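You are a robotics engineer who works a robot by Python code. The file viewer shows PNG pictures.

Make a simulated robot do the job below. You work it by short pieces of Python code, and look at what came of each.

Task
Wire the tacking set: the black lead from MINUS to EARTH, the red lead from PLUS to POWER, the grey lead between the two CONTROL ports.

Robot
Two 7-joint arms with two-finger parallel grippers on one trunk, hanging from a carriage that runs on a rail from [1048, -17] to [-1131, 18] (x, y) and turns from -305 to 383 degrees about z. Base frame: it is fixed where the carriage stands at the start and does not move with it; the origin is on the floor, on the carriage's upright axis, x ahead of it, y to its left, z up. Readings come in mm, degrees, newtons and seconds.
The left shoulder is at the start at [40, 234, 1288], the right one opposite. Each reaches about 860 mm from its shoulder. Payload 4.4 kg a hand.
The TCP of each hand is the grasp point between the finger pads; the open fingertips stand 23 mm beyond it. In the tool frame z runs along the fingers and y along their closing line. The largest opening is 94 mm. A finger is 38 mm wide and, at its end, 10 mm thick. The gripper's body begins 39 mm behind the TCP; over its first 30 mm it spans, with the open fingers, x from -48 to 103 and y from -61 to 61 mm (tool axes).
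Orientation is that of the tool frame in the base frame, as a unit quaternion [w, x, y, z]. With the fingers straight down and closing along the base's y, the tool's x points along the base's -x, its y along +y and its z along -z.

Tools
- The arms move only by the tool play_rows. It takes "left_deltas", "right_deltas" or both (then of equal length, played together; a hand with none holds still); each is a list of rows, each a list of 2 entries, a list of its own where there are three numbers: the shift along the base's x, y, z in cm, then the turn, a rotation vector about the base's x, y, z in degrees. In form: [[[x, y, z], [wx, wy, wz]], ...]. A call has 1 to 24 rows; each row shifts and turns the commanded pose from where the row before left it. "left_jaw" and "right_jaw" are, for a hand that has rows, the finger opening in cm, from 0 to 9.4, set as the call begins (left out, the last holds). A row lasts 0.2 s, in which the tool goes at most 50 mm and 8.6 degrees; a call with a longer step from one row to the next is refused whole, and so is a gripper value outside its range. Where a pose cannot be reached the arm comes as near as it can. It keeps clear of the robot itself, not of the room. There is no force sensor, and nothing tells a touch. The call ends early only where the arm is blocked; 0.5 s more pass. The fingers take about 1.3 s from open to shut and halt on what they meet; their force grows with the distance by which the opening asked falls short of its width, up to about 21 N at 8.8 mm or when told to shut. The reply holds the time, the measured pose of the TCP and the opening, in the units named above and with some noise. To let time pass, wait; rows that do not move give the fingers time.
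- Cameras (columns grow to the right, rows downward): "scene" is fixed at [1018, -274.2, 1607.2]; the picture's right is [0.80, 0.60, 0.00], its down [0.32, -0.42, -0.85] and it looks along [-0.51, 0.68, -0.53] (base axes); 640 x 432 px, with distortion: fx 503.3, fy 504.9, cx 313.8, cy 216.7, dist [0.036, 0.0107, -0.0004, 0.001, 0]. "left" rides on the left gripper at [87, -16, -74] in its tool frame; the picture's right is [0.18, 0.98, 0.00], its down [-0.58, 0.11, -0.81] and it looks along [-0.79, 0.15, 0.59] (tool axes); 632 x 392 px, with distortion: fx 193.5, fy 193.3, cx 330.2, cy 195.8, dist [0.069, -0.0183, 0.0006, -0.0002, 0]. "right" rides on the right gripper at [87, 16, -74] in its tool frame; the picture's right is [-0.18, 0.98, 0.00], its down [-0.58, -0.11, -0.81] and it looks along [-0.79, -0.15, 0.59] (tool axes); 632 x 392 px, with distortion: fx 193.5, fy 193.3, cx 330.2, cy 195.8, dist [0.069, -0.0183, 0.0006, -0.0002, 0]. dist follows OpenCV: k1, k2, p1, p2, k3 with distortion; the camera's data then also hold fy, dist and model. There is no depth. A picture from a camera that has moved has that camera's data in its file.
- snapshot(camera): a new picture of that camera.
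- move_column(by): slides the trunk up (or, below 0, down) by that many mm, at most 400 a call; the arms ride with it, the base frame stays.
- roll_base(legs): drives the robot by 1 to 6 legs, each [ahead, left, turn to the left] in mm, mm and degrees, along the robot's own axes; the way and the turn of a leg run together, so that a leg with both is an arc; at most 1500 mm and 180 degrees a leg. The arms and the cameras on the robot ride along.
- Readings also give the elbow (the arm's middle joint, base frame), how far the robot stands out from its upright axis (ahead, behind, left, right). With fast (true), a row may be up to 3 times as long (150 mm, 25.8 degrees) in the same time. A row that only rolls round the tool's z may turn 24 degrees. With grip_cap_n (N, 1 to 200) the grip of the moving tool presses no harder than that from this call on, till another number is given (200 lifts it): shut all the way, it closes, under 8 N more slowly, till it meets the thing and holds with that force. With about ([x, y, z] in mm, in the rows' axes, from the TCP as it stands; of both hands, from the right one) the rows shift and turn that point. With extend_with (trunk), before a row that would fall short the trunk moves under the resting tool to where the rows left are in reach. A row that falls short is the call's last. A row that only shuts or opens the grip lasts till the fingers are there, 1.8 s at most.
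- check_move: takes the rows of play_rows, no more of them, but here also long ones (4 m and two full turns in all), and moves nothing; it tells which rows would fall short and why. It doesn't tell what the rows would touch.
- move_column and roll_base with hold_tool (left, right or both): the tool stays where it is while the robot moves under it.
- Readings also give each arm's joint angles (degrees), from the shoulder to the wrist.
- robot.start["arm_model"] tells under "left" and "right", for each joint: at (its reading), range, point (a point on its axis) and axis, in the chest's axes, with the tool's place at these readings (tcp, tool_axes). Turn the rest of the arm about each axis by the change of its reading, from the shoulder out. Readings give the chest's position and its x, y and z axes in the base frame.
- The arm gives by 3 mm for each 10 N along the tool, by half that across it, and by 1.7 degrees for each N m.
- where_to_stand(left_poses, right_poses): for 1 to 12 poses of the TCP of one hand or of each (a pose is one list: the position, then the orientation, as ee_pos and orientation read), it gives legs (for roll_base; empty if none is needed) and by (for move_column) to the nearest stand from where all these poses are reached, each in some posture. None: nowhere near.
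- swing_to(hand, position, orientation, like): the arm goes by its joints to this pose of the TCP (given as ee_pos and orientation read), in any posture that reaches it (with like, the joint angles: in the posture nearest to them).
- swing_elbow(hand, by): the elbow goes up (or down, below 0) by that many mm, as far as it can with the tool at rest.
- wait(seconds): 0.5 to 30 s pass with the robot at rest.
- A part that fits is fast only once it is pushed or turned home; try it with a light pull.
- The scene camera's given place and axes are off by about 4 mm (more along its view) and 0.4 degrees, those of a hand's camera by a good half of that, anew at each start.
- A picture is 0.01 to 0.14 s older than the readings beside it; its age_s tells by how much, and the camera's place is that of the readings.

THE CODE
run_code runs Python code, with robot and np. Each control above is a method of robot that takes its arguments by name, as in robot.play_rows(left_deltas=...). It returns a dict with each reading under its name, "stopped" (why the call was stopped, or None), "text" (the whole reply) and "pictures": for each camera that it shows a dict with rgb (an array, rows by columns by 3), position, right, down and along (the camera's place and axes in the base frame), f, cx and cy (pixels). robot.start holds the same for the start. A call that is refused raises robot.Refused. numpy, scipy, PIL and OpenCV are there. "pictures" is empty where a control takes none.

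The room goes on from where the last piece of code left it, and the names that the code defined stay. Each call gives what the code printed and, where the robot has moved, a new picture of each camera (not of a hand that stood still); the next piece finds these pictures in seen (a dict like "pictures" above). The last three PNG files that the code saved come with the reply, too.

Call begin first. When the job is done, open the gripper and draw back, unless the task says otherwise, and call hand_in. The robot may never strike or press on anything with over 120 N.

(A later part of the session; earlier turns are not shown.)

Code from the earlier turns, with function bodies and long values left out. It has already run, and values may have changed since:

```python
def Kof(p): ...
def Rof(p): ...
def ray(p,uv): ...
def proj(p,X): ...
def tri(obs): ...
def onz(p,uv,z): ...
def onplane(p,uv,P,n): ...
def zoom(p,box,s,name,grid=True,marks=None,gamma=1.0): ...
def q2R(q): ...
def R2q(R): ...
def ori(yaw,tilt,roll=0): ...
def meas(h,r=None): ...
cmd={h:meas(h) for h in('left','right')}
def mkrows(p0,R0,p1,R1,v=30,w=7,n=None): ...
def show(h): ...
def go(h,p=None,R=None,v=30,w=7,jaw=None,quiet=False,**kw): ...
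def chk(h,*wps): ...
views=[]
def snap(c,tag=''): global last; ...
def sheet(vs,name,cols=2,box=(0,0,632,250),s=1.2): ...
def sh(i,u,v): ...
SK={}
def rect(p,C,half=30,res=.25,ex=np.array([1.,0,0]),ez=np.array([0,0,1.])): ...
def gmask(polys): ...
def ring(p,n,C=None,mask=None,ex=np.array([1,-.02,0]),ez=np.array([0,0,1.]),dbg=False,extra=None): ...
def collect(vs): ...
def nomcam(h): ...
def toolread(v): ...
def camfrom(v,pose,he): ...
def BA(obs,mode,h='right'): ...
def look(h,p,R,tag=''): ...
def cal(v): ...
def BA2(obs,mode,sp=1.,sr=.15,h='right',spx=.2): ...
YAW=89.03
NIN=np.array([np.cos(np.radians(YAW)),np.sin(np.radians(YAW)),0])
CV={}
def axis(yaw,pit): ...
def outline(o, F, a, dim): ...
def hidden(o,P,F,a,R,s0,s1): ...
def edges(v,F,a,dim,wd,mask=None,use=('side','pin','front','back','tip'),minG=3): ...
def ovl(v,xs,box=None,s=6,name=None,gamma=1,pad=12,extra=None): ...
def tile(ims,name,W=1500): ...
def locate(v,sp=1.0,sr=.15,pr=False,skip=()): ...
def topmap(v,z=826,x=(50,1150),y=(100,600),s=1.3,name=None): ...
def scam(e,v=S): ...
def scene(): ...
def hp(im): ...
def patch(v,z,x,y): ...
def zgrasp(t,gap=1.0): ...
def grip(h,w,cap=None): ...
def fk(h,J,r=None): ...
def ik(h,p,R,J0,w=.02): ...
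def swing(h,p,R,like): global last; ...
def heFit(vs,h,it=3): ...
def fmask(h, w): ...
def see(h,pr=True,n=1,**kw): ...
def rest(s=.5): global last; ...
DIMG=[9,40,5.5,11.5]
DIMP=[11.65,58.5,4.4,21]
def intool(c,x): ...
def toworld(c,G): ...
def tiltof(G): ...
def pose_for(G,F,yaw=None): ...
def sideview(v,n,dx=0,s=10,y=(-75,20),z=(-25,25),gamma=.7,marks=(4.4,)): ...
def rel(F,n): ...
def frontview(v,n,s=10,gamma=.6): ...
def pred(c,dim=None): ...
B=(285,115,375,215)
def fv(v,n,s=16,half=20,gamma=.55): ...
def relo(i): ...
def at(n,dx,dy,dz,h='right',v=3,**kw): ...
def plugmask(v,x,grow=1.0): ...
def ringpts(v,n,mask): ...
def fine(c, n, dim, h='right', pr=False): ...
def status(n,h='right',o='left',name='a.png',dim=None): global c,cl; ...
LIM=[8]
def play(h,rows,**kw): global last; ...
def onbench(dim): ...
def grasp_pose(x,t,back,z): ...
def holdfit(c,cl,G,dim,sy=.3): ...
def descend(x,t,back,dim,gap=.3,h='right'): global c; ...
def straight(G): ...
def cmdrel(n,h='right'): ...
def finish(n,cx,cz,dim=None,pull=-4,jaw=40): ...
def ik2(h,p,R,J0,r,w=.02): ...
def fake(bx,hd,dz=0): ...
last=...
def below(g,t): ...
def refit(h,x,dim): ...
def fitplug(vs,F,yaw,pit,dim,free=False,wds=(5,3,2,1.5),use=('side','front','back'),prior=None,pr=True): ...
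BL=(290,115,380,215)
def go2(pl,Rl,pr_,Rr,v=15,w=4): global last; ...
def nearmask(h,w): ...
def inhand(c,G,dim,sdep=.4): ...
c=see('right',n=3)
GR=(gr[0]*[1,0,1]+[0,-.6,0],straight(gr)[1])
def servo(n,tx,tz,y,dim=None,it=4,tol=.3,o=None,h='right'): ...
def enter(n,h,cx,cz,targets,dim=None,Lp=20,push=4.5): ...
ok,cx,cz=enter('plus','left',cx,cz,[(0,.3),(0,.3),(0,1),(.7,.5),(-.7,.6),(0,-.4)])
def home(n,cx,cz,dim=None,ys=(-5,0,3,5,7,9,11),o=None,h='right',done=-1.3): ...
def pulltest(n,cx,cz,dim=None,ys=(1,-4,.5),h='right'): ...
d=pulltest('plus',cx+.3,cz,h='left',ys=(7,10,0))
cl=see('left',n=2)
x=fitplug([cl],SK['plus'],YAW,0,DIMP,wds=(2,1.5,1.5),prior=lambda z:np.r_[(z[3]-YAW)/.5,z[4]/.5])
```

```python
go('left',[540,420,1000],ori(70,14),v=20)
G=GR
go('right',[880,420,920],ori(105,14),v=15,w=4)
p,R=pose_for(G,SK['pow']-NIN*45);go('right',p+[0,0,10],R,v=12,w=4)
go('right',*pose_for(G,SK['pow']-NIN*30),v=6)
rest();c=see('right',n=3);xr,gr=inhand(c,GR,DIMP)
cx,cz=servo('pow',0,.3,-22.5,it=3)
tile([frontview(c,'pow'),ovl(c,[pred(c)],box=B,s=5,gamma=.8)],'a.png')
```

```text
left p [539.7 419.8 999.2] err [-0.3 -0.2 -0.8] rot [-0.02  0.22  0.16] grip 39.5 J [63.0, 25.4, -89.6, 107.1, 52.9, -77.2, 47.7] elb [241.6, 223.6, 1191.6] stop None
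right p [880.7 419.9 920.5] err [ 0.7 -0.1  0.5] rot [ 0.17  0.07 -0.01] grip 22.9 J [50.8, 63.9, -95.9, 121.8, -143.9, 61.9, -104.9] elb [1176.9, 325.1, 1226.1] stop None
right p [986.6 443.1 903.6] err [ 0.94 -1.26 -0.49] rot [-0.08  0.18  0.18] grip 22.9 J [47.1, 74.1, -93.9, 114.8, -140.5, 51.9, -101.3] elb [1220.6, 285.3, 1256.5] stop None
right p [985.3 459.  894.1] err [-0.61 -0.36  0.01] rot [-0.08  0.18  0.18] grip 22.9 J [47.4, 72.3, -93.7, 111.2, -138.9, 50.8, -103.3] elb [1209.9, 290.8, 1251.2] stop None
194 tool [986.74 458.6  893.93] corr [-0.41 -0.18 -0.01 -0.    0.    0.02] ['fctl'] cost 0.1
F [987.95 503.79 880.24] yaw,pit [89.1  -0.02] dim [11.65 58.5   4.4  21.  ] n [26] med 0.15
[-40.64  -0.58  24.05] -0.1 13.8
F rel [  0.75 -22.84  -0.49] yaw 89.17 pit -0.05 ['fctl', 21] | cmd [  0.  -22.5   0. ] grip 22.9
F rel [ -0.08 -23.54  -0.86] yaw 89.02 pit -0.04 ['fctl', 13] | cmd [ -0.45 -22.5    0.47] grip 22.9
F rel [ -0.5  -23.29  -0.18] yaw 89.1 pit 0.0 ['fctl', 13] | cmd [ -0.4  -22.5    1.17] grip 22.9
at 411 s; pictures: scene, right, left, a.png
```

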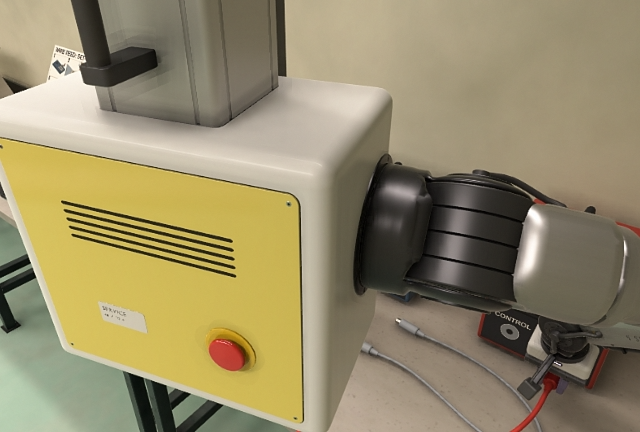

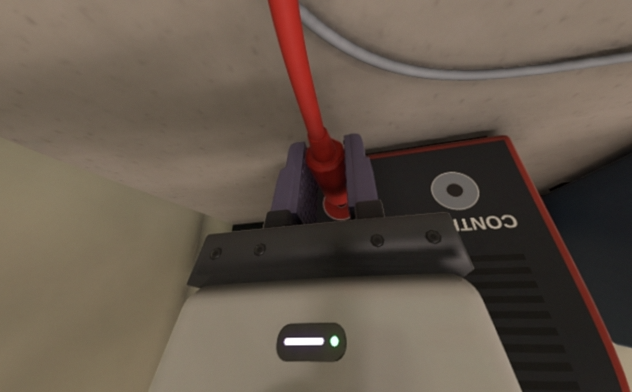

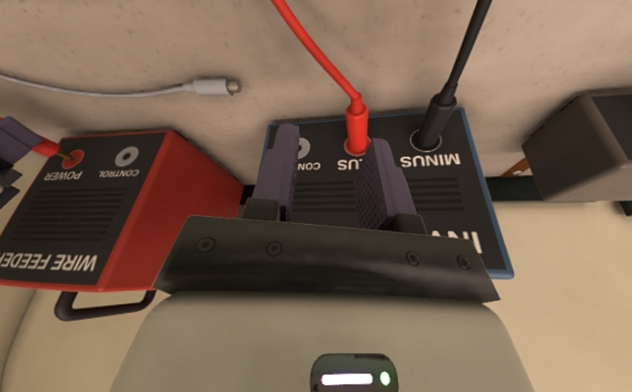

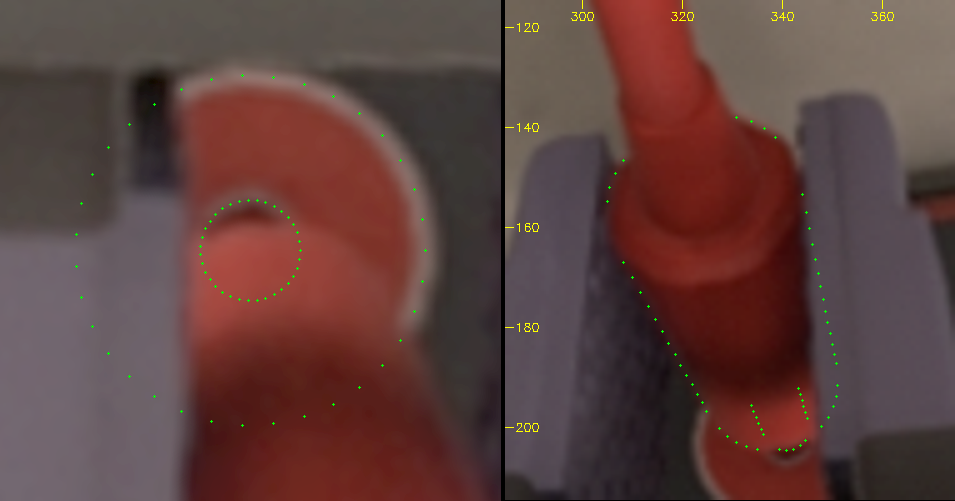

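```python
ok,cx,cz=enter('pow','right',cx,cz,[(0,.3),(0,.3),(0,1),(.7,.5),(-.7,.6),(0,-.4)])
if ok:
    d=home('pow',cx,cz,ys=(-9,-5,0,3,5,7,9,11),done=-.8)
    if d[1]>-1.3: d=pulltest('pow',cx,cz,ys=(cmdrel('pow')[1]+2,1,-4,.5))
```

```text
F rel [ -0.07 -16.53   0.26] yaw 89.08 pit -0.04 ['fctl', 14] | cmd [ -0.1  -15.5    1.46] grip 22.9
IN
F rel [  0.08 -12.85   0.17] yaw 88.97 pit -0.03 ['fctl', 14] | cmd [-0.1  -9.    1.46] grip 22.9
F rel [ 0.05 -8.91  0.22] yaw 88.9 pit -0.05 ['fctl', 23] | cmd [-0.1  -5.    1.46] grip 22.9
F rel [ 0.06 -6.38  0.26] yaw 88.94 pit -0.12 ['fctl', 21] | cmd [-0.1  -0.    1.46] grip 22.9
F rel [ 0.12 -5.38  0.23] yaw 89.05 pit -0.17 ['fctl', 21] | cmd [-0.1   3.    1.46] grip 22.9
F rel [ 0.08 -4.69  0.19] yaw 89.08 pit -0.25 ['fctl', 20] | cmd [-0.1   5.    1.46] grip 22.9
F rel [ 0.14 -1.29 -0.1 ] yaw 89.09 pit -0.31 ['fctl', 19] | cmd [-0.1   7.    1.46] grip 22.9
F rel [ 0.17 -0.04 -0.08] yaw 89.03 pit -0.32 ['fctl', 20] | cmd [-0.1   9.    1.46] grip 22.9
F rel [ 0.12 -0.01 -0.16] yaw 88.97 pit -0.28 ['fctl', 19] | cmd [-0.1  11.    1.46] grip 22.9
F rel [ 0.08  0.2  -0.22] yaw 89.01 pit -0.28 ['fctl', 20] | cmd [-0.1   1.    1.46] grip 22.9
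F rel [ 0.08 -0.11 -0.14] yaw 88.85 pit 0.01 ['fctl', 19] | cmd [-0.1  -4.    1.46] grip 22.9
F rel [ 0.06 -0.09 -0.11] yaw 88.86 pit -0.05 ['fctl', 19] | cmd [-0.1   0.5   1.46] grip 22.9
at 427 s; pictures: scene, right, a.png
```

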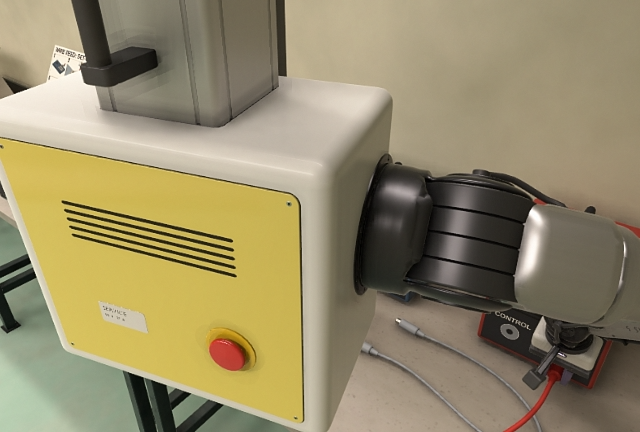

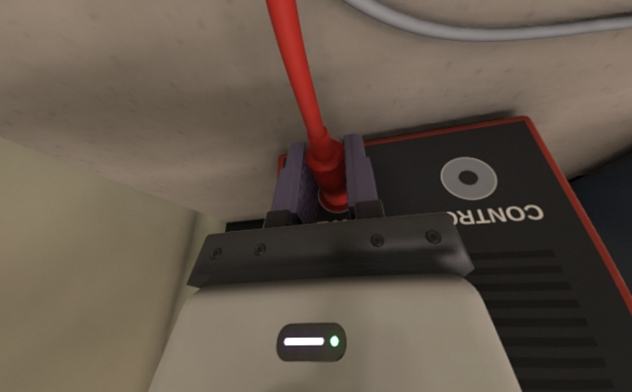

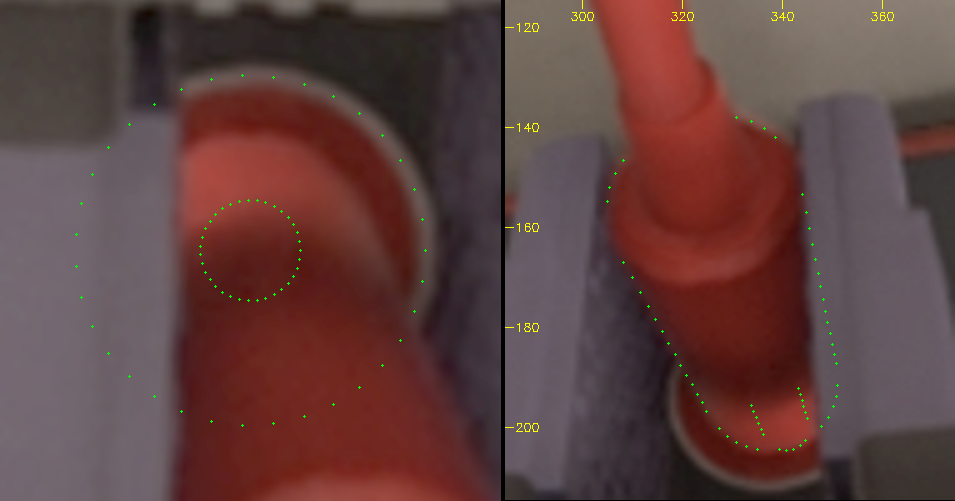

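```python
grip('right',40);go('right',cmd['right'][0]+[0,-14,45],v=10)
rest();c=see('right',n=2);a0=ovl(c,[np.r_[SK['pow'],YAW,0,DIMP]],s=4,pad=20,gamma=.7)
go('right',[960,420,1010],ori(YAW,5),v=20,jaw=60)
go('left',[450,380,1030],ori(50,5))
go('right',[830,370,1040],ori(YAW,-15))
rest();c=see('right');cl=see('left')
tile([topmap(c,z=826,x=(450,1150),y=(150,560),s=1.5),a0],'a.png')
```

```text
grip 39.7
right p [986.5 472.8 939.8] err [ 0.17 -3.05 -0.75] rot [-0.08  0.2   0.01] grip 39.7 J [53.5, 75.3, -93.4, 114.8, -132.5, 54.8, -107.2] elb [1218.7, 286.6, 1273.2] stop None
210 tool [986.73 474.2  939.27] corr [-0.36 -0.31 -1.22 -0.03 -0.    0.01] ['fctl', 'pow'] cost 1.0
right p [ 959.8  418.8 1010.3] err [-0.2 -1.2  0.3] rot [ 0.03  0.21 -0.08] grip 59.7 J [57.9, 79.8, -90.0, 128.8, -120.4, 68.0, -107.3] elb [1231.5, 273.8, 1296.8] stop None
left p [ 449.5  381.8 1029.5] err [-0.5  1.8 -0.5] rot [ 0.19  0.03 -0.15] grip 39.5 J [69.4, 38.2, -91.4, 113.4, 67.5, -78.8, 20.5] elb [175.1, 182.9, 1237.5] stop None
right p [ 831.2  368.7 1038.9] err [ 1.2 -1.3 -1.1] rot [ 0.05  0.17 -0.2 ] grip 59.7 J [64.0, 60.3, -89.1, 129.3, -98.7, 82.3, -94.2] elb [1153.1, 367.4, 1254.4] stop None
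211 tool [ 831.36  368.29 1039.28] corr [ 0.37 -0.25 -0.6  -0.05 -0.04  0.  ] ['plus', 'ctl', 'fctl'] cost 0.5
212 tool [ 449.97  382.08 1030.95] corr [ 0.54 -0.22  0.09 -0.01 -0.04 -0.03] ['plus', 'ctl'] cost 0.4
at 436 s; pictures: scene, right, left, a.png
```

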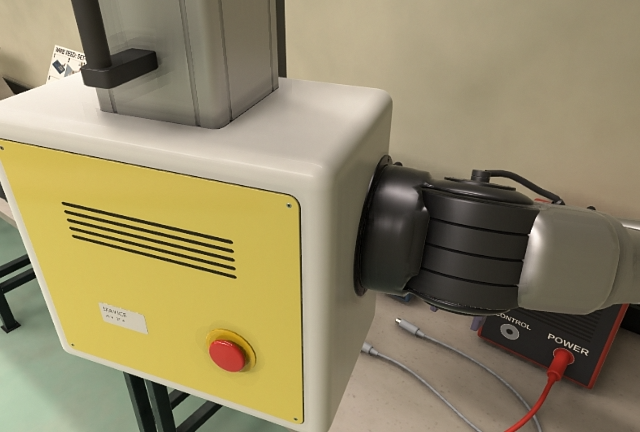

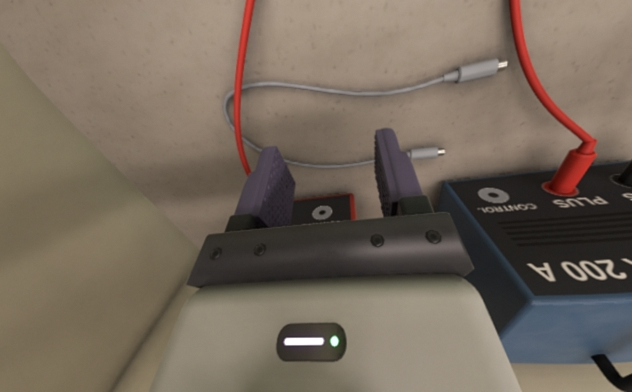

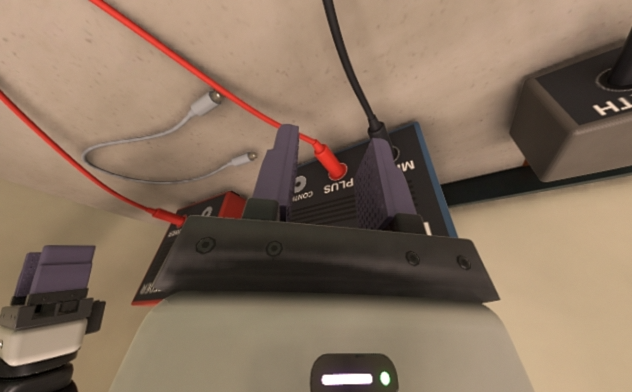

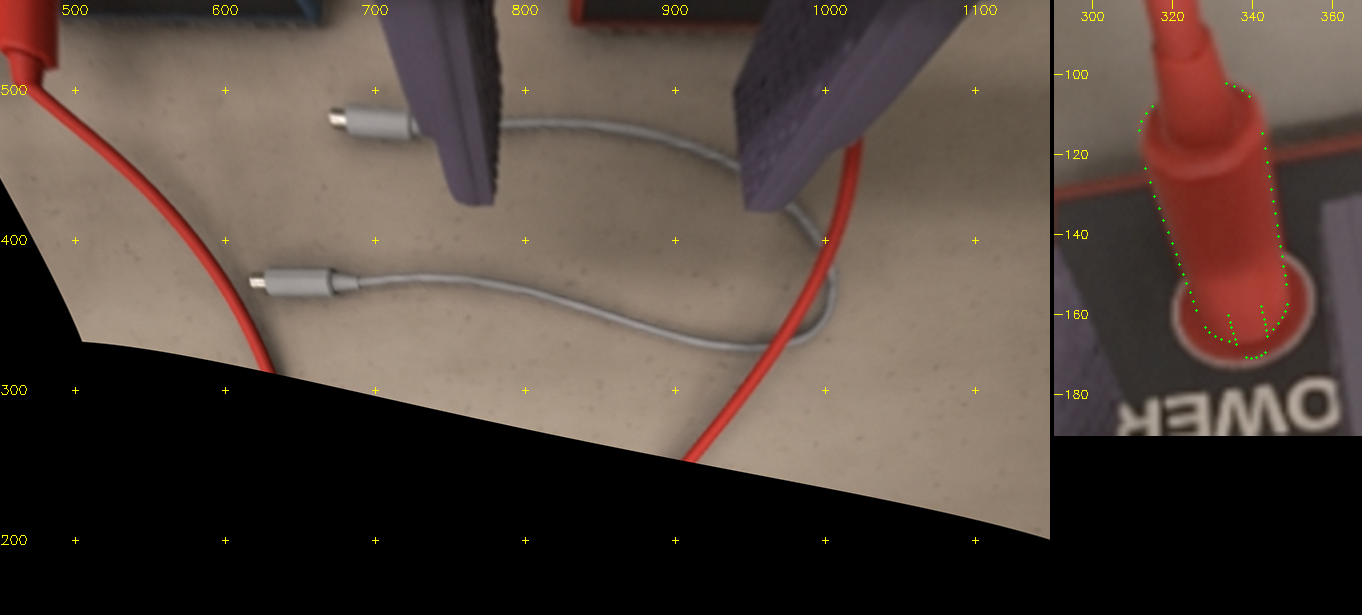

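```python
BOX={'inv':([386,540,820],[667,745,1043]),'invh':([515,570,1040],[545,720,1098]),'feed':([828,533,820],[1050,750,1072]),'feedh':([922,565,1070],[955,720,1128])}
def clear(pts):
    w,e=pts[5],pts[3];out=[]
    for nm,P in(('wrist',w[None]),('fore',w+(e-w)*np.linspace(0,1,25)[:,None]),('elbow',e[None])):
        out.append((nm,int(min(np.linalg.norm(np.maximum(0,np.maximum(np.array(lo)-P,P-hi)),axis=1).min() for lo,hi in BOX.values()))))
    return out
def nowclear(h): print(h,clear(fk(h,last[h+'_joint angles'])[2]))
for bx,hd in((693,106),(790,106),(790,95),(850,95)):
    r=fake(bx,hd)
    for J0 in([60,20,-108,100,-128,55,-155.],[67,20,-122,95,-122,44,-160.]):
        J,e,el=ik2('right',np.array([728,476,846.]),ori(178,12),np.array(J0),r);print(bx,hd,J,e,el,clear(fk('right',J,r)[2]))
    J,e,el=ik2('left',np.array([672,372,846.]),ori(180,12),np.array([30,20,-80,100,25,-100,150.]),r);print('    L g1',J,e,el)
    J,e,el=ik2('left',np.array([613,498,895.]),ori(89,12),np.array([54,20,-89,88,44,-70,58.]),r);print('    L ctl',J,e,el)
# wrist housing size, from the earlier side picture
v=locate(views[90]) if views[90]['cam']=='left' else None
print(views[90]['cam'],views[90]['right_cmd'][0])
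p,R=views[90]['right_cmd'];W=p-162*R[:,2]
zoom(v,(220,120,340,230),7,'a.png',marks=proj(v,[W+NIN*k for k in(0,20,40,60,80)]+[p+R@[-48,0,-39],p+R@[-48,0,-69]]),gamma=.6);
```

```text
693 106 [  82.   24. -143.   92. -109.   23. -170.] 0.0 [ 944.  460. 1275.] [('wrist', 90), ('fore', 67), ('elbow', 180)]
693 106 [  82.   24. -143.   92. -109.   23. -170.] 0.0 [ 944.  460. 1275.] [('wrist', 90), ('fore', 67), ('elbow', 180)]
    L g1 [ 35.  -2. -78.  77.  27. -98. 148.] 0.0 [ 440.  186. 1045.]
    L ctl [ 55.   5. -88.  73.  47. -72.  56.] 0.0 [ 370.  260. 1134.]
790 106 [  83.    9. -145.   83.  -96.   22. -170.] 0.6 [ 943.  457. 1276.] [('wrist', 89), ('fore', 67), ('elbow', 184)]
790 106 [  83.    9. -145.   83.  -96.   22. -170.] 0.6 [ 943.  457. 1276.] [('wrist', 89), ('fore', 67), ('elbow', 184)]
    L g1 [ 36.  11. -76.  86.  30. -96. 144.] 0.0 [ 454.  168. 1048.]
    L ctl [ 56.  17. -87.  78.  50. -69.  50.] 0.0 [ 396.  237. 1144.]
790 95 [  82.   -3. -145.   78.  -96.   23. -170.] 18.2 [ 953.  412. 1271.] [('wrist', 107), ('fore', 96), ('elbow', 209)]
790 95 [  82.   -3. -145.   78.  -96.   23. -170.] 18.2 [ 953.  412. 1271.] [('wrist', 107), ('fore', 96), ('elbow', 209)]
    L g1 [ 32.  21. -72.  95.  31. -97. 151.] 0.0 [ 431.  200. 1048.]
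    L ctl [ 54.  30. -86.  89.  48. -69.  59.] 0.0 [ 368.  270. 1150.]
850 95 [  81.  -10. -145.   71.  -91.   24. -170.] 23.6 [ 966.  399. 1265.] [('wrist', 104), ('fore', 97), ('elbow', 215)]
850 95 [  81.  -10. -145.   71.  -91.   24. -170.] 23.6 [ 966.  399. 1265.] [('wrist', 104), ('fore', 97), ('elbow', 215)]
    L g1 [ 32.  29. -71.  98.  33. -94. 148.] 0.0 [ 444.  185. 1062.]
    L ctl [ 54.  37. -86.  90.  51. -66.  54.] 0.0 [ 391.  250. 1163.]
left [442.36 495.38 896.65]
at 436 s; pictures: a.png
```

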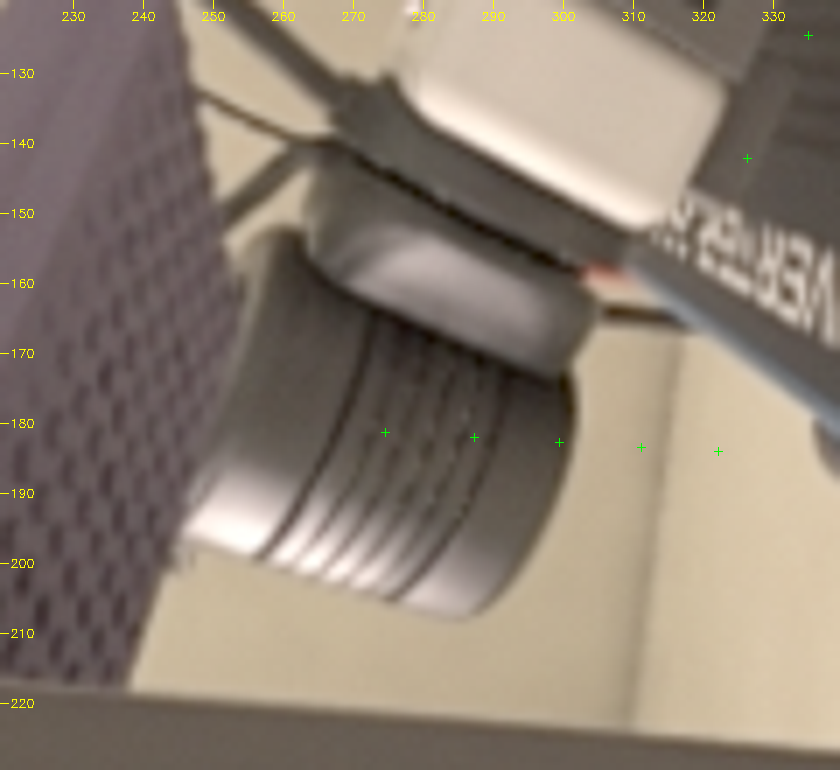

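```python
for bx,hd,dz in((830,100,-30),(860,97,-30),(860,97,0)):
    r=fake(bx,hd,dz);print(bx,hd,dz)
    for nm,p,R,J0 in[('g2',[728,476,846.],ori(178,12),[40,15,-80,80,30,-90,145.]),('fctl',[888,503,895.],ori(89,12),[54,5,-89,70,44,-70,58.]),('g1',[672,372,846.],ori(180,12),[32,25,-72,95,30,-95,150.]),('ctl',[613,508,895.],ori(89,12),[54,30,-89,88,44,-70,58.])]:
        J,e,el=ik2('left',np.array(p),R,np.array(J0),r);print('  ',nm,J,e,el,clear(fk('left',J,r)[2]))
```

```text
830 100 -30
   g2 [ 46.   8. -75.  72.  38. -93. 139.] 0.0 [ 525.  256. 1062.] [('wrist', 91), ('fore', 91), ('elbow', 284)]
   fctl [ 56.  -7. -87.  66.  45. -77.  65.] 0.0 [ 612.  303. 1113.] [('wrist', 67), ('fore', 67), ('elbow', 246)]
   g1 [  35.   22.  -72.   98.   34. -100.  147.] 0.0 [ 442.  180. 1031.] [('wrist', 175), ('fore', 175), ('elbow', 360)]
   ctl [ 58.  29. -85.  87.  53. -70.  51.] 0.0 [ 390.  249. 1137.] [('wrist', 66), ('fore', 66), ('elbow', 305)]
860 97 -30
   g2 [ 45.  15. -73.  78.  39. -93. 140.] 0.0 [ 523.  259. 1063.] [('wrist', 88), ('fore', 88), ('elbow', 282)]
   fctl [ 56.   2. -86.  73.  46. -78.  67.] 0.0 [ 605.  314. 1110.] [('wrist', 60), ('fore', 60), ('elbow', 236)]
   g1 [ 34.  29. -70. 102.  35. -98. 147.] 0.0 [ 443.  180. 1040.] [('wrist', 173), ('fore', 173), ('elbow', 359)]
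   ctl [ 57.  36. -85.  90.  54. -68.  51.] 0.0 [ 396.  247. 1146.] [('wrist', 69), ('fore', 69), ('elbow', 310)]
860 97 0
   g2 [ 44.  13. -74.  73.  38. -88. 139.] 0.0 [ 534.  255. 1085.] [('wrist', 84), ('fore', 84), ('elbow', 286)]
   fctl [ 54.   0. -87.  69.  44. -74.  65.] 0.0 [ 614.  307. 1129.] [('wrist', 64), ('fore', 64), ('elbow', 248)]
   g1 [ 33.  28. -71.  97.  33. -94. 146.] 0.0 [ 451.  176. 1063.] [('wrist', 170), ('fore', 170), ('elbow', 362)]
   ctl [ 55.  34. -86.  86.  52. -65.  50.] 0.0 [ 405.  246. 1163.] [('wrist', 69), ('fore', 69), ('elbow', 316)]
at 436 s; pictures: none, as the robot has not moved
```

```python
go('right',[900,330,1040],ori(110,5))
last=robot.roll_base(legs=[[0,0,-8]]);print(last['stopped'])
hd=np.radians(last['robot x, y, heading'][2]);dv=np.array([157,-2.6])
last=robot.roll_base(legs=[[float(dv@[np.cos(hd),np.sin(hd)]),float(dv@[-np.sin(hd),np.cos(hd)]),0]]);rest();print(last['text'])
for h in('left','right'): cmd[h]=meas(h)
chk('left',([700,400,960],ori(120,12)),([740,470,905],ori(178,12)),([728,476,846],ori(178,12)))
```

```text
!! time: 437.6
left_ee_pos: [450.5, 383.1, 1030.1]
left_orientation: [0.039, -0.422, 0.905, 0.021]
left_grip_width: 39.5
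left_joint angles: [69.4, 38.2, -91.3, 113.4, 67.6, -79.0, 20.6]
left_elbow: [173.7, 184.4, 1235.9]
right_ee_pos: [886.3, 335.8, 1038.5]
right_orientation: [-0.004, 0.8, -0.6, -0.014]
right_grip_width: 59.7
right_joint angles: [60.6, 72.6, -93.1, 143.9, -122.2, 78.5, -105.3]
right_elbow: [1208.6, 310.1, 1274.9]
right hand out of reach, approached as far as the arm can: row 5 (row 5: joint 4 at its end (1 is at the shoulder); short by 15.0 mm and 5.0 degrees)
right joints allow a turn about the tool's z of: [280.0, -70.0]
trunk travel left (down, up): [-486.0, 284.0]
robot x, y, heading: [690.7, -9.5, 106.4]
stands out: [498.0, 94.0, 507.0, 646.0]
chest position: [693.0, -11.2, 1347.8]
chest axes: [[-0.2802, 0.9599, 0.0], [-0.9599, -0.2802, 0.0], [0.0, 0.0, 1.0]]
Traceback (most recent call last):
  File "code82", line 2, in <module>
    go('right',[900,330,1040],ori(110,5))
    ~~^^^^^^^^^^^^^^^^^^^^^^^^^^^^^^^^^^^
  File "code7", line 35, in go
    play(h,mkrows(p0,R0,p,R,v,w),**kw)
    ~~~~^^^^^^^^^^^^^^^^^^^^^^^^^^^^^^
  File "code46", line 14, in play
    print('!!',last['text']); cmd[h]=meas(h); raise RuntimeError('stopped/short')
                                              ^^^^^^^^^^^^^^^^^^^^^^^^^^^^^^^^^^^
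RuntimeError: stopped/short
at 438 s; pictures: scene, right
```

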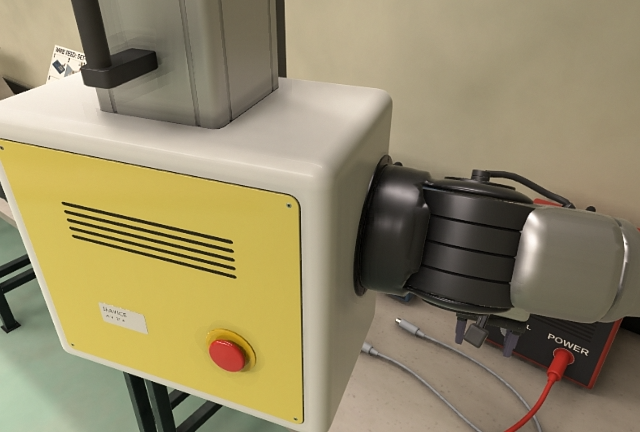

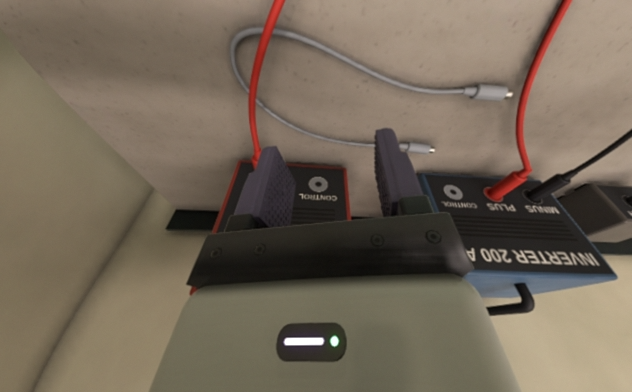

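```python
go('right',[890,360,1000],ori(110,5))
last=robot.roll_base(legs=[[0,0,-8]]);print(last['stopped'])
hd=np.radians(last['robot x, y, heading'][2]);dv=np.array([157,-2.6])
last=robot.roll_base(legs=[[float(dv@[np.cos(hd),np.sin(hd)]),float(dv@[-np.sin(hd),np.cos(hd)]),0]]);print(last['stopped']);rest();print(last['text'])
for h in('left','right'): cmd[h]=meas(h)
chk('left',([700,400,960],ori(120,12)),([740,470,905],ori(178,12)),([728,476,846],ori(178,12)))
```

```text
right p [ 891.9  359.7 1000.4] err [ 1.9 -0.3  0.4] rot [-0.21 -0.11  0.3 ] grip 59.7 J [57.3, 71.6, -94.9, 137.6, -129.2, 72.8, -111.3] elb [1204.4, 308.8, 1264.7] stop None
None
stopped in leg 1: the robot was blocked (the scanner: something stands in an arm's way); the commanded pose is now the measured one
time: 443.9
left_ee_pos: [562.3, 410.3, 1030.1]
left_orientation: [0.041, -0.36, 0.932, 0.018]
left_grip_width: 39.5
left_joint angles: [69.4, 38.2, -91.3, 113.4, 67.6, -79.0, 20.6]
left_elbow: [265.2, 255.6, 1234.2]
right_ee_pos: [996.8, 328.4, 1000.0]
right_orientation: [-0.027, 0.778, -0.627, -0.033]
right_grip_width: 59.7
right_joint angles: [57.3, 71.7, -94.9, 137.7, -129.3, 72.9, -111.2]
right_elbow: [1301.6, 235.9, 1266.4]
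trunk travel left (down, up): [-485.0, 285.0]
robot x, y, heading: [746.1, -9.4, 98.2]
stands out: [498.0, 94.0, 507.0, 647.0]
chest position: [749.3, -10.9, 1348.4]
chest axes: [[-0.1464, 0.9892, 0.0], [-0.9892, -0.1464, 0.0], [0.0, 0.0, 1.0]]
every row is in reach
at 444 s; pictures: scene, right, left
```

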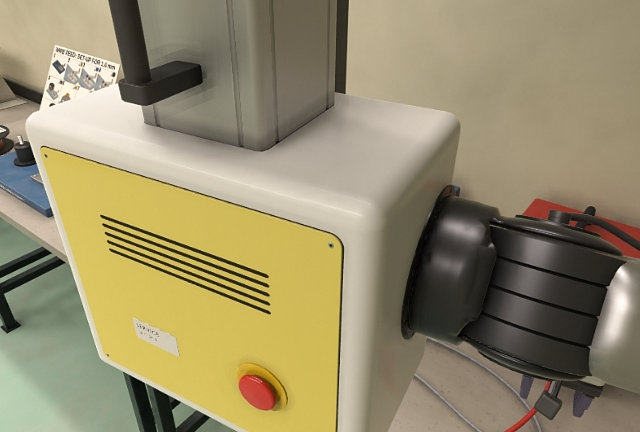

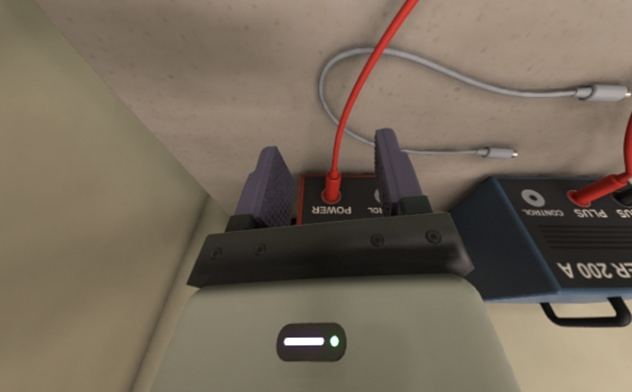

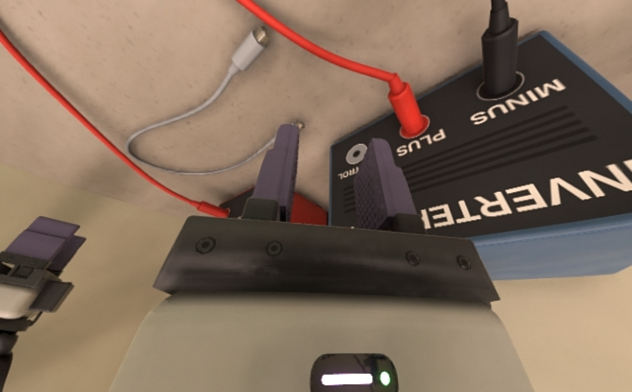

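```python
c=see('right',sp=2,sr=.3)
print('bench end',onz(c,(200,198),820),onz(c,(36,2),820),onz(c,(120,100),820))
vv=locate(views[211]);
print('corner line',[onplane(c,uv,[0,765,0],NIN) for uv in[(180,272),(135,385)]])
print(clear(fk('right',last['right_joint angles'])[2]),clear(fk('left',last['left_joint angles'])[2]))
zoom(c,(0,0,320,392),2.5,'a.png');
```

```text
213 tool [ 997.24  328.5  1000.17] corr [-0.37  0.15 -0.6  -0.04  0.01 -0.01] ['plus', 'ctl', 'pow'] cost 0.1
bench end [1296.4   647.14  820.  ] [1261.1   300.93  820.  ] [1264.48  399.13  820.  ]
corner line [array([1340.73,  742.3 ,  967.91]), array([1343.55,  742.25, 1161.03])]
[('wrist', 235), ('fore', 235), ('elbow', 434)] [('wrist', 192), ('fore', 192), ('elbow', 366)]
at 444 s; pictures: a.png
```

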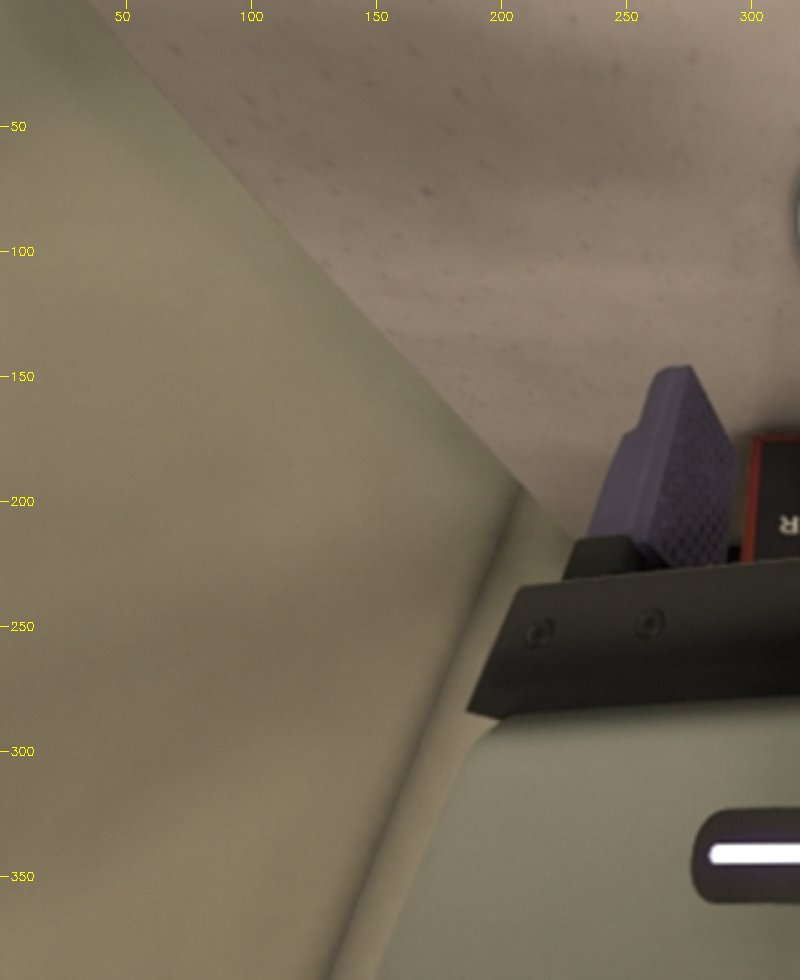

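```python
last=robot.swing_elbow(hand='right',by=190);print(last['text'])
for h in('right',): cmd[h]=meas(h)
```

```text
time: 445.8
left_ee_pos: [563.5, 412.3, 1029.0]
left_orientation: [0.043, -0.358, 0.932, 0.018]
left_grip_width: 39.5
left_joint angles: [69.3, 38.1, -91.5, 113.2, 67.3, -78.7, 20.5]
left_elbow: [262.2, 254.0, 1238.3]
right_ee_pos: [996.3, 328.7, 999.7]
right_orientation: [-0.027, 0.778, -0.627, -0.034]
right_grip_width: 59.7
right_joint angles: [98.8, 61.6, -144.6, 137.4, -131.4, 56.4, -96.0]
right_elbow: [1264.7, 302.0, 1358.1]
right hand out of reach, approached as far as the arm can: row 1
trunk travel left (down, up): [-485.0, 285.0]
robot x, y, heading: [746.2, -9.4, 98.2]
stands out: [499.0, 94.0, 506.0, 635.0]
chest position: [748.8, -11.8, 1350.5]
chest axes: [[-0.1463, 0.9892, 0.0001], [-0.9892, -0.1463, 0.0], [0.0, -0.0001, 1.0]]
at 446 s; pictures: scene
```

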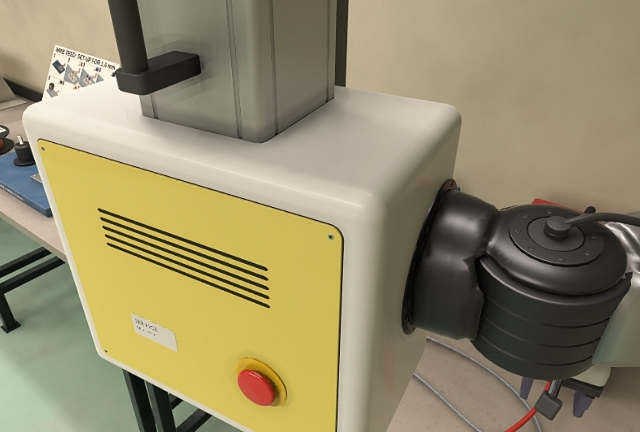

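```python
for p in([950,380,1010],[900,415,1050],[880,425,1150],[870,440,1260],[840,550,1280]):
    go('right',p,ori(100,5),v=20)
    assert last['right_elbow'][0]<1290
```

```text
right p [ 949.9  378.7 1009.1] err [-0.1 -1.3 -0.9] rot [-0.25 -0.3   0.14] grip 59.7 J [87.6, 56.4, -124.3, 130.0, -121.5, 63.4, -99.1] elb [1236.7, 328.6, 1324.7] stop None
right p [ 900.1  414.7 1052. ] err [ 0.1 -0.3  2. ] rot [-0.18 -0.22  0.15] grip 59.7 J [91.7, 49.1, -118.9, 126.5, -111.6, 66.8, -99.3] elb [1198.3, 365.6, 1344.2] stop None
right p [ 881.3  425.3 1151.3] err [1.3 0.3 1.3] rot [-0.18 -0.22  0.15] grip 59.7 J [101.8, 48.6, -112.0, 128.4, -96.9, 74.1, -101.8] elb [1194.0, 361.9, 1397.1] stop None
right p [ 870.4  439.3 1264.2] err [ 0.4 -0.7  4.2] rot [-0.18 -0.22  0.15] grip 59.7 J [111.3, 47.7, -102.8, 124.4, -81.1, 83.5, -106.7] elb [1191.0, 358.6, 1448.9] stop None
right p [ 841.2  550.8 1282.7] err [1.2 0.8 2.7] rot [-0.34 -0.23  0.15] grip 59.7 J [107.8, 37.9, -100.6, 99.5, -80.2, 86.0, -121.4] elb [1132.3, 390.0, 1446.8] stop None
at 453 s; pictures: scene, right
```

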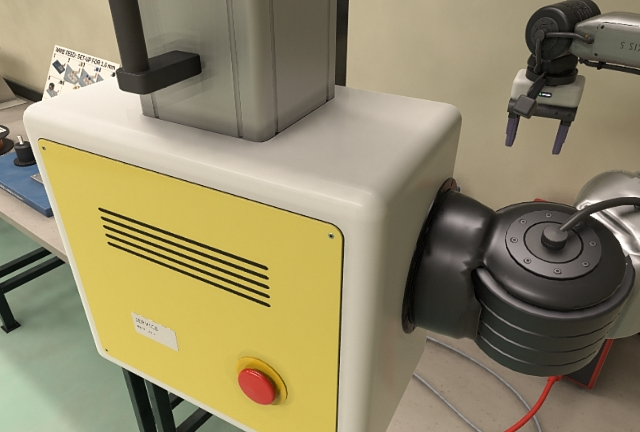

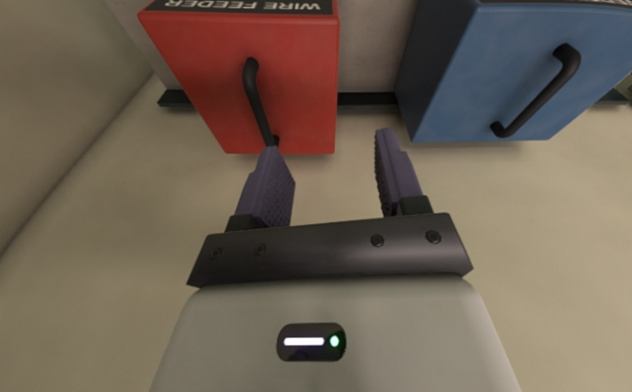

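```python
hd=np.radians(last['robot x, y, heading'][2]);dv=np.array([85,-1.4])
last=robot.roll_base(legs=[[float(dv@[np.cos(hd),np.sin(hd)]),float(dv@[-np.sin(hd),np.cos(hd)]),0]]);print(last['stopped']);rest();print(last['chest position'],last['right_elbow'])
for h in('left','right'): cmd[h]=meas(h)
wps=[([720,410,960],ori(120,12)),([745,455,920],ori(178,12)),([728,476,846],ori(178,12)),([888,495,895],ori(89,12))]
chk('left',*wps)
go('left',*wps[0],jaw=32);nowclear('left');rest();v1=see('left',n=2)
go('left',*wps[1]);nowclear('left');rest();v2=see('left',n=2)
x=fitplug([v1,v2,CV[11]][:2],[686,476,829.6],178,0,DIMG,prior=onbench(DIMG),wds=(6,4,3,2,1.5),free=True)
tile([ovl(v1,[x],s=7,pad=20),ovl(v2,[x],s=7,pad=20)],'a.png')
```

```text
None
[833.9, -13.9, 1354.6] [1219.0, 388.6, 1445.0]
every row is in reach
left p [722.2 409.  961.2] err [ 2.2 -1.   1.2] rot [0.22 0.2  0.02] grip 31.6 J [53.5, 23.3, -84.7, 106.0, 43.4, -92.5, 102.5] elb [435.9, 260.0, 1134.8] stop None
left [('wrist', 183), ('fore', 183), ('elbow', 297)]
214 tool [722.27 410.23 961.75] corr [ 1.08 -0.68 -0.78 -0.06 -0.08 -0.05] ['ctl', 'fctl'] cost 1.4
left p [745.2 454.8 921.4] err [ 0.2 -0.2  1.4] rot [-0.21  0.18 -0.05] grip 31.6 J [46.3, 10.3, -72.9, 83.2, 39.9, -101.0, 144.6] elb [519.4, 257.5, 1096.0] stop None
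left [('wrist', 92), ('fore', 92), ('elbow', 285)]
215 tool [746.04 455.84 922.05] corr [0. 0. 0. 0. 0. 0.] [] cost 0.0
F [684.15 477.18 830.01] yaw,pit [174.55  -0.16] dim [ 7.85 37.78  5.5  11.5 ] n [46, 34] med 0.2
at 461 s; pictures: scene, right, left, a.png
```

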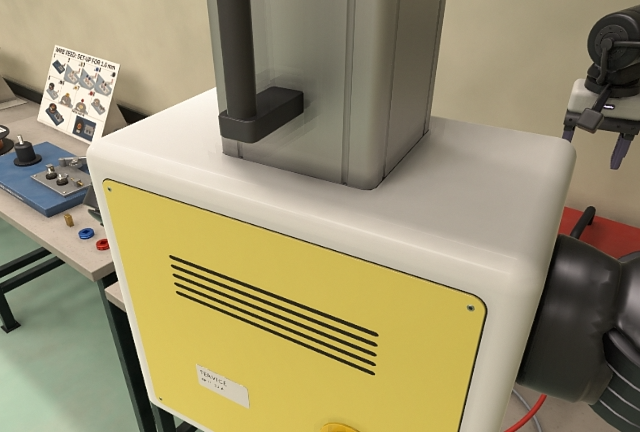

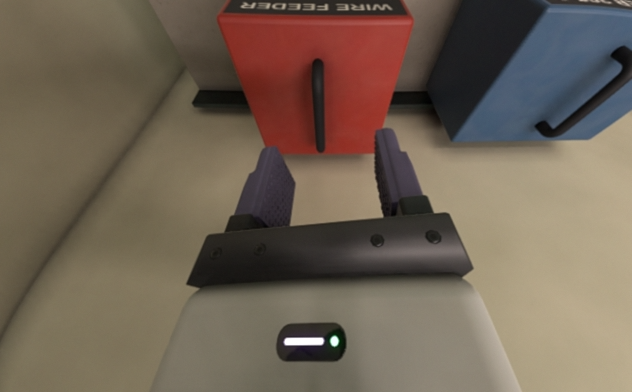

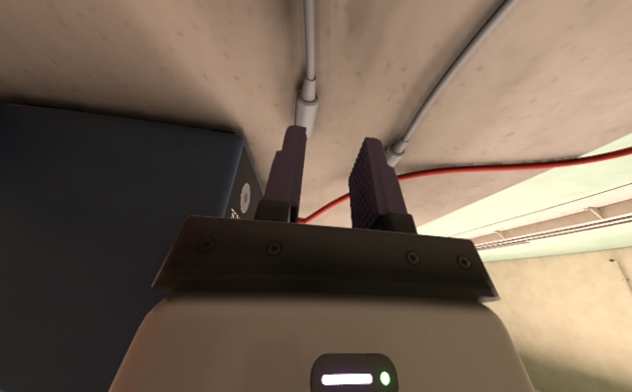

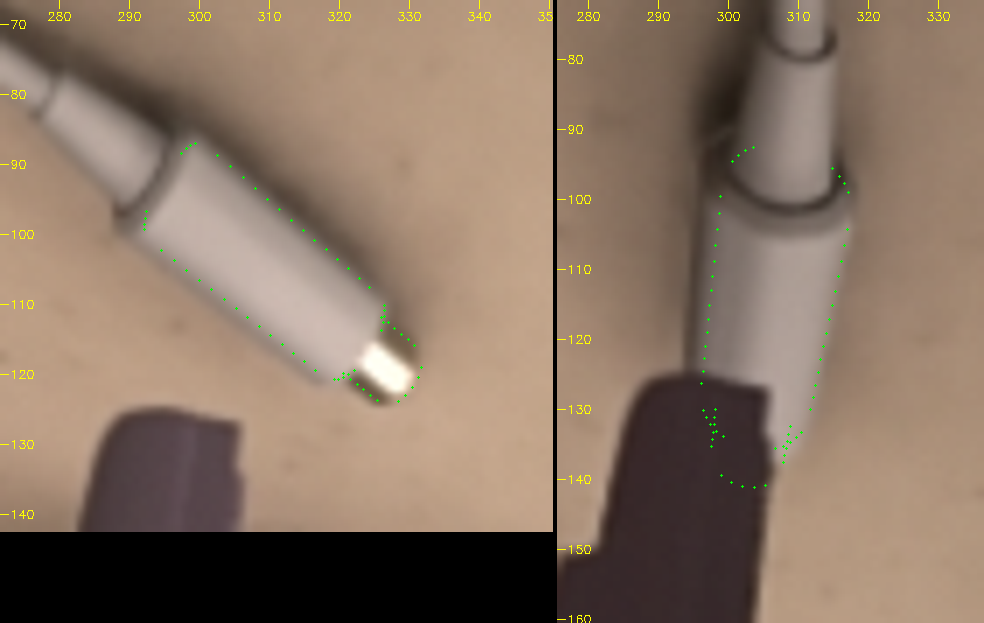

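```python
def chroma(v):
    q=dict(v);im=v['rgb'].astype(float)+4;g=np.log(im[...,0]/im[...,2])*400+40
    q['rgb']=np.clip(np.repeat(g[...,None],3,2),0,255);return q
x=fitplug([chroma(v1),chroma(v2)],[685,477,829.8],177,0,DIMG,prior=onbench(DIMG),wds=(4,3,2,1.5),free=True)
xg=fitplug([chroma(CV[i]) for i in(1,7,8,9,10,14,15)],[349.7,416.6,830],169,0,DIMG,wds=(4,3,2,1.5),free=True)
def u8(v): q=dict(v);q['rgb']=v['rgb'].astype(np.uint8);return q
tile([ovl(v1,[x],s=7,pad=12),ovl(v2,[x],s=7,pad=12),ovl(u8(chroma(v1)),[x],s=7,pad=12),ovl(CV[15],[xg],s=6,pad=12),ovl(CV[9],[xg],s=6,pad=12)],'a.png')
```

```text
F [684.19 477.55 829.77] yaw,pit [174.92  -0.06] dim [ 8.88 41.45  5.5  11.5 ] n [46, 31] med 0.14
F [349.4  418.16 830.23] yaw,pit [169.82  -0.36] dim [ 9.46 40.62  5.5  11.5 ] n [46, 42, 46, 44, 44, 44, 44] med 0.3
at 461 s; pictures: a.png
```

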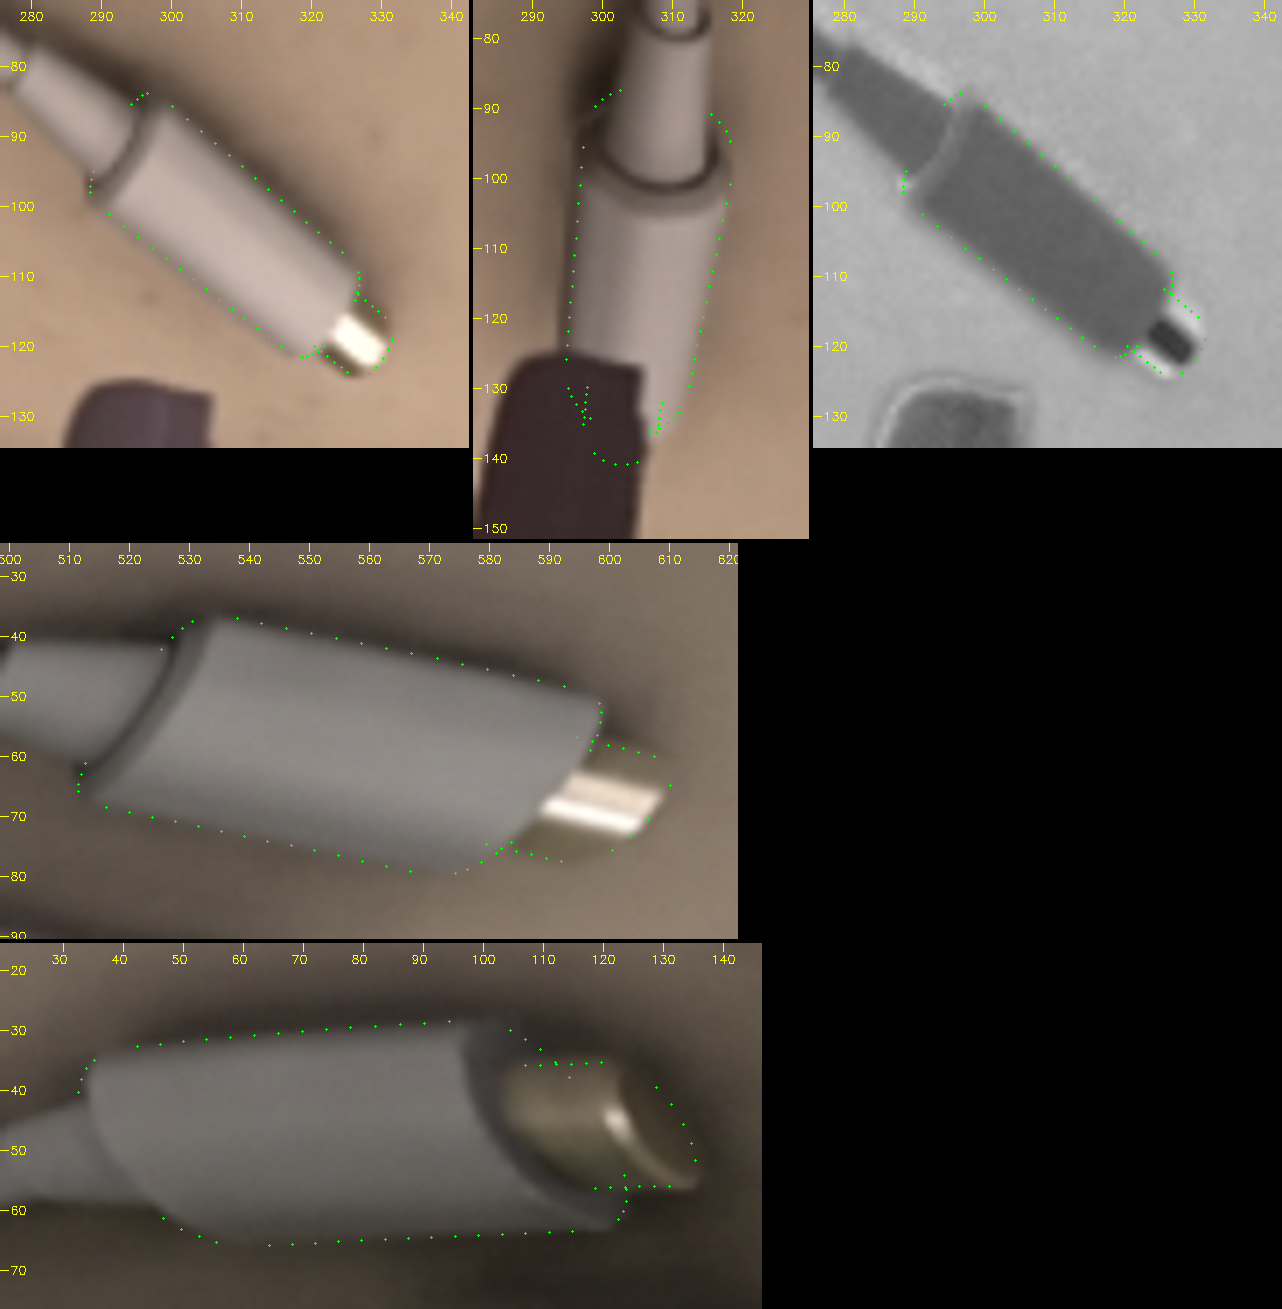

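```python
DIMG=[9.25,40.5,6,11.7]
def gfit(c,x,sz=.4,wds=(3,2,1.5),pr=True):
    return fitplug([chroma(c)],x[:3],x[3],0,DIMG,prior=lambda z:np.r_[(z[2]-829.9)/sz,z[4]/.4],wds=wds,pr=pr)
def gdescend(x,t,back,h='left'):
    global c
    z=zgrasp(t,0)
    p,R=grasp_pose(x,t,back,z+22);go(h,p,R,v=8);rest();c=see(h,pr=False,n=2);x=gfit(c,x,1.)
    p,R=grasp_pose(x,t,back,z+22);d=p-c['tool'][0];print(d)
    go(h,cmd[h][0]+[d[0]*.7,d[1]*.7,-22],R,v=5);rest();c=see(h,pr=False,n=2);x=gfit(c,x,1.);g=intool(c,x)
    tt=np.radians(tiltof(g));print(g,'below',below(g,tiltof(g)),'ahead',-g[0][0]*np.cos(tt)+g[0][2]*np.sin(tt),'nominal touch',zgrasp(t,0)-829.9)
    return x,g
x=np.r_[x[:5],DIMG]
go('left',grasp_pose(x,12,46,900)[0],grasp_pose(x,12,46,900)[1],v=10)
x,G=gdescend(x,12,42.5);nowclear('left')
ovl(c,[x],s=6,pad=35,name='a.png',gamma=.8);
```

```text
left p [730.3 474.5 901. ] err [0.29 1.02 1.  ] rot [-0.31  0.2  -0.19] grip 31.6 J [47.4, 10.6, -74.4, 77.8, 40.3, -95.7, 138.7] elb [515.4, 263.7, 1098.1] stop None
left p [727.  473.9 870. ] err [0.48 0.11 2.15] rot [-0.31  0.2  -0.19] grip 31.6 J [45.6, 9.5, -75.0, 73.1, 38.5, -91.7, 137.2] elb [522.3, 259.0, 1091.4] stop None
F [684.79 477.03 830.43] yaw,pit [176.33  -0.08] dim [ 9.25 40.5   6.   11.7 ] n [44] med 0.42
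[-1.8  -0.54 -2.6 ]
left p [725.6 473.1 847.1] err [ 0.34 -0.31  1.25] rot [-0.38  0.19  0.02] grip 31.6 J [44.3, 8.4, -74.9, 68.9, 37.3, -88.7, 137.1] elb [530.9, 255.7, 1084.5] stop None
F [680.05 476.22 829.41] yaw,pit [177.84   0.04] dim [ 9.25 40.5   6.   11.7 ] n [44] med 0.34
(array([-40.6 ,   1.16,  27.58]), array([-0.98,  0.03,  0.21])) below 18.4525117924884 ahead 45.48421110452502 nominal touch 15.947716942415013
left [('wrist', 90), ('fore', 90), ('elbow', 290)]
at 466 s; pictures: scene, left, a.png
```

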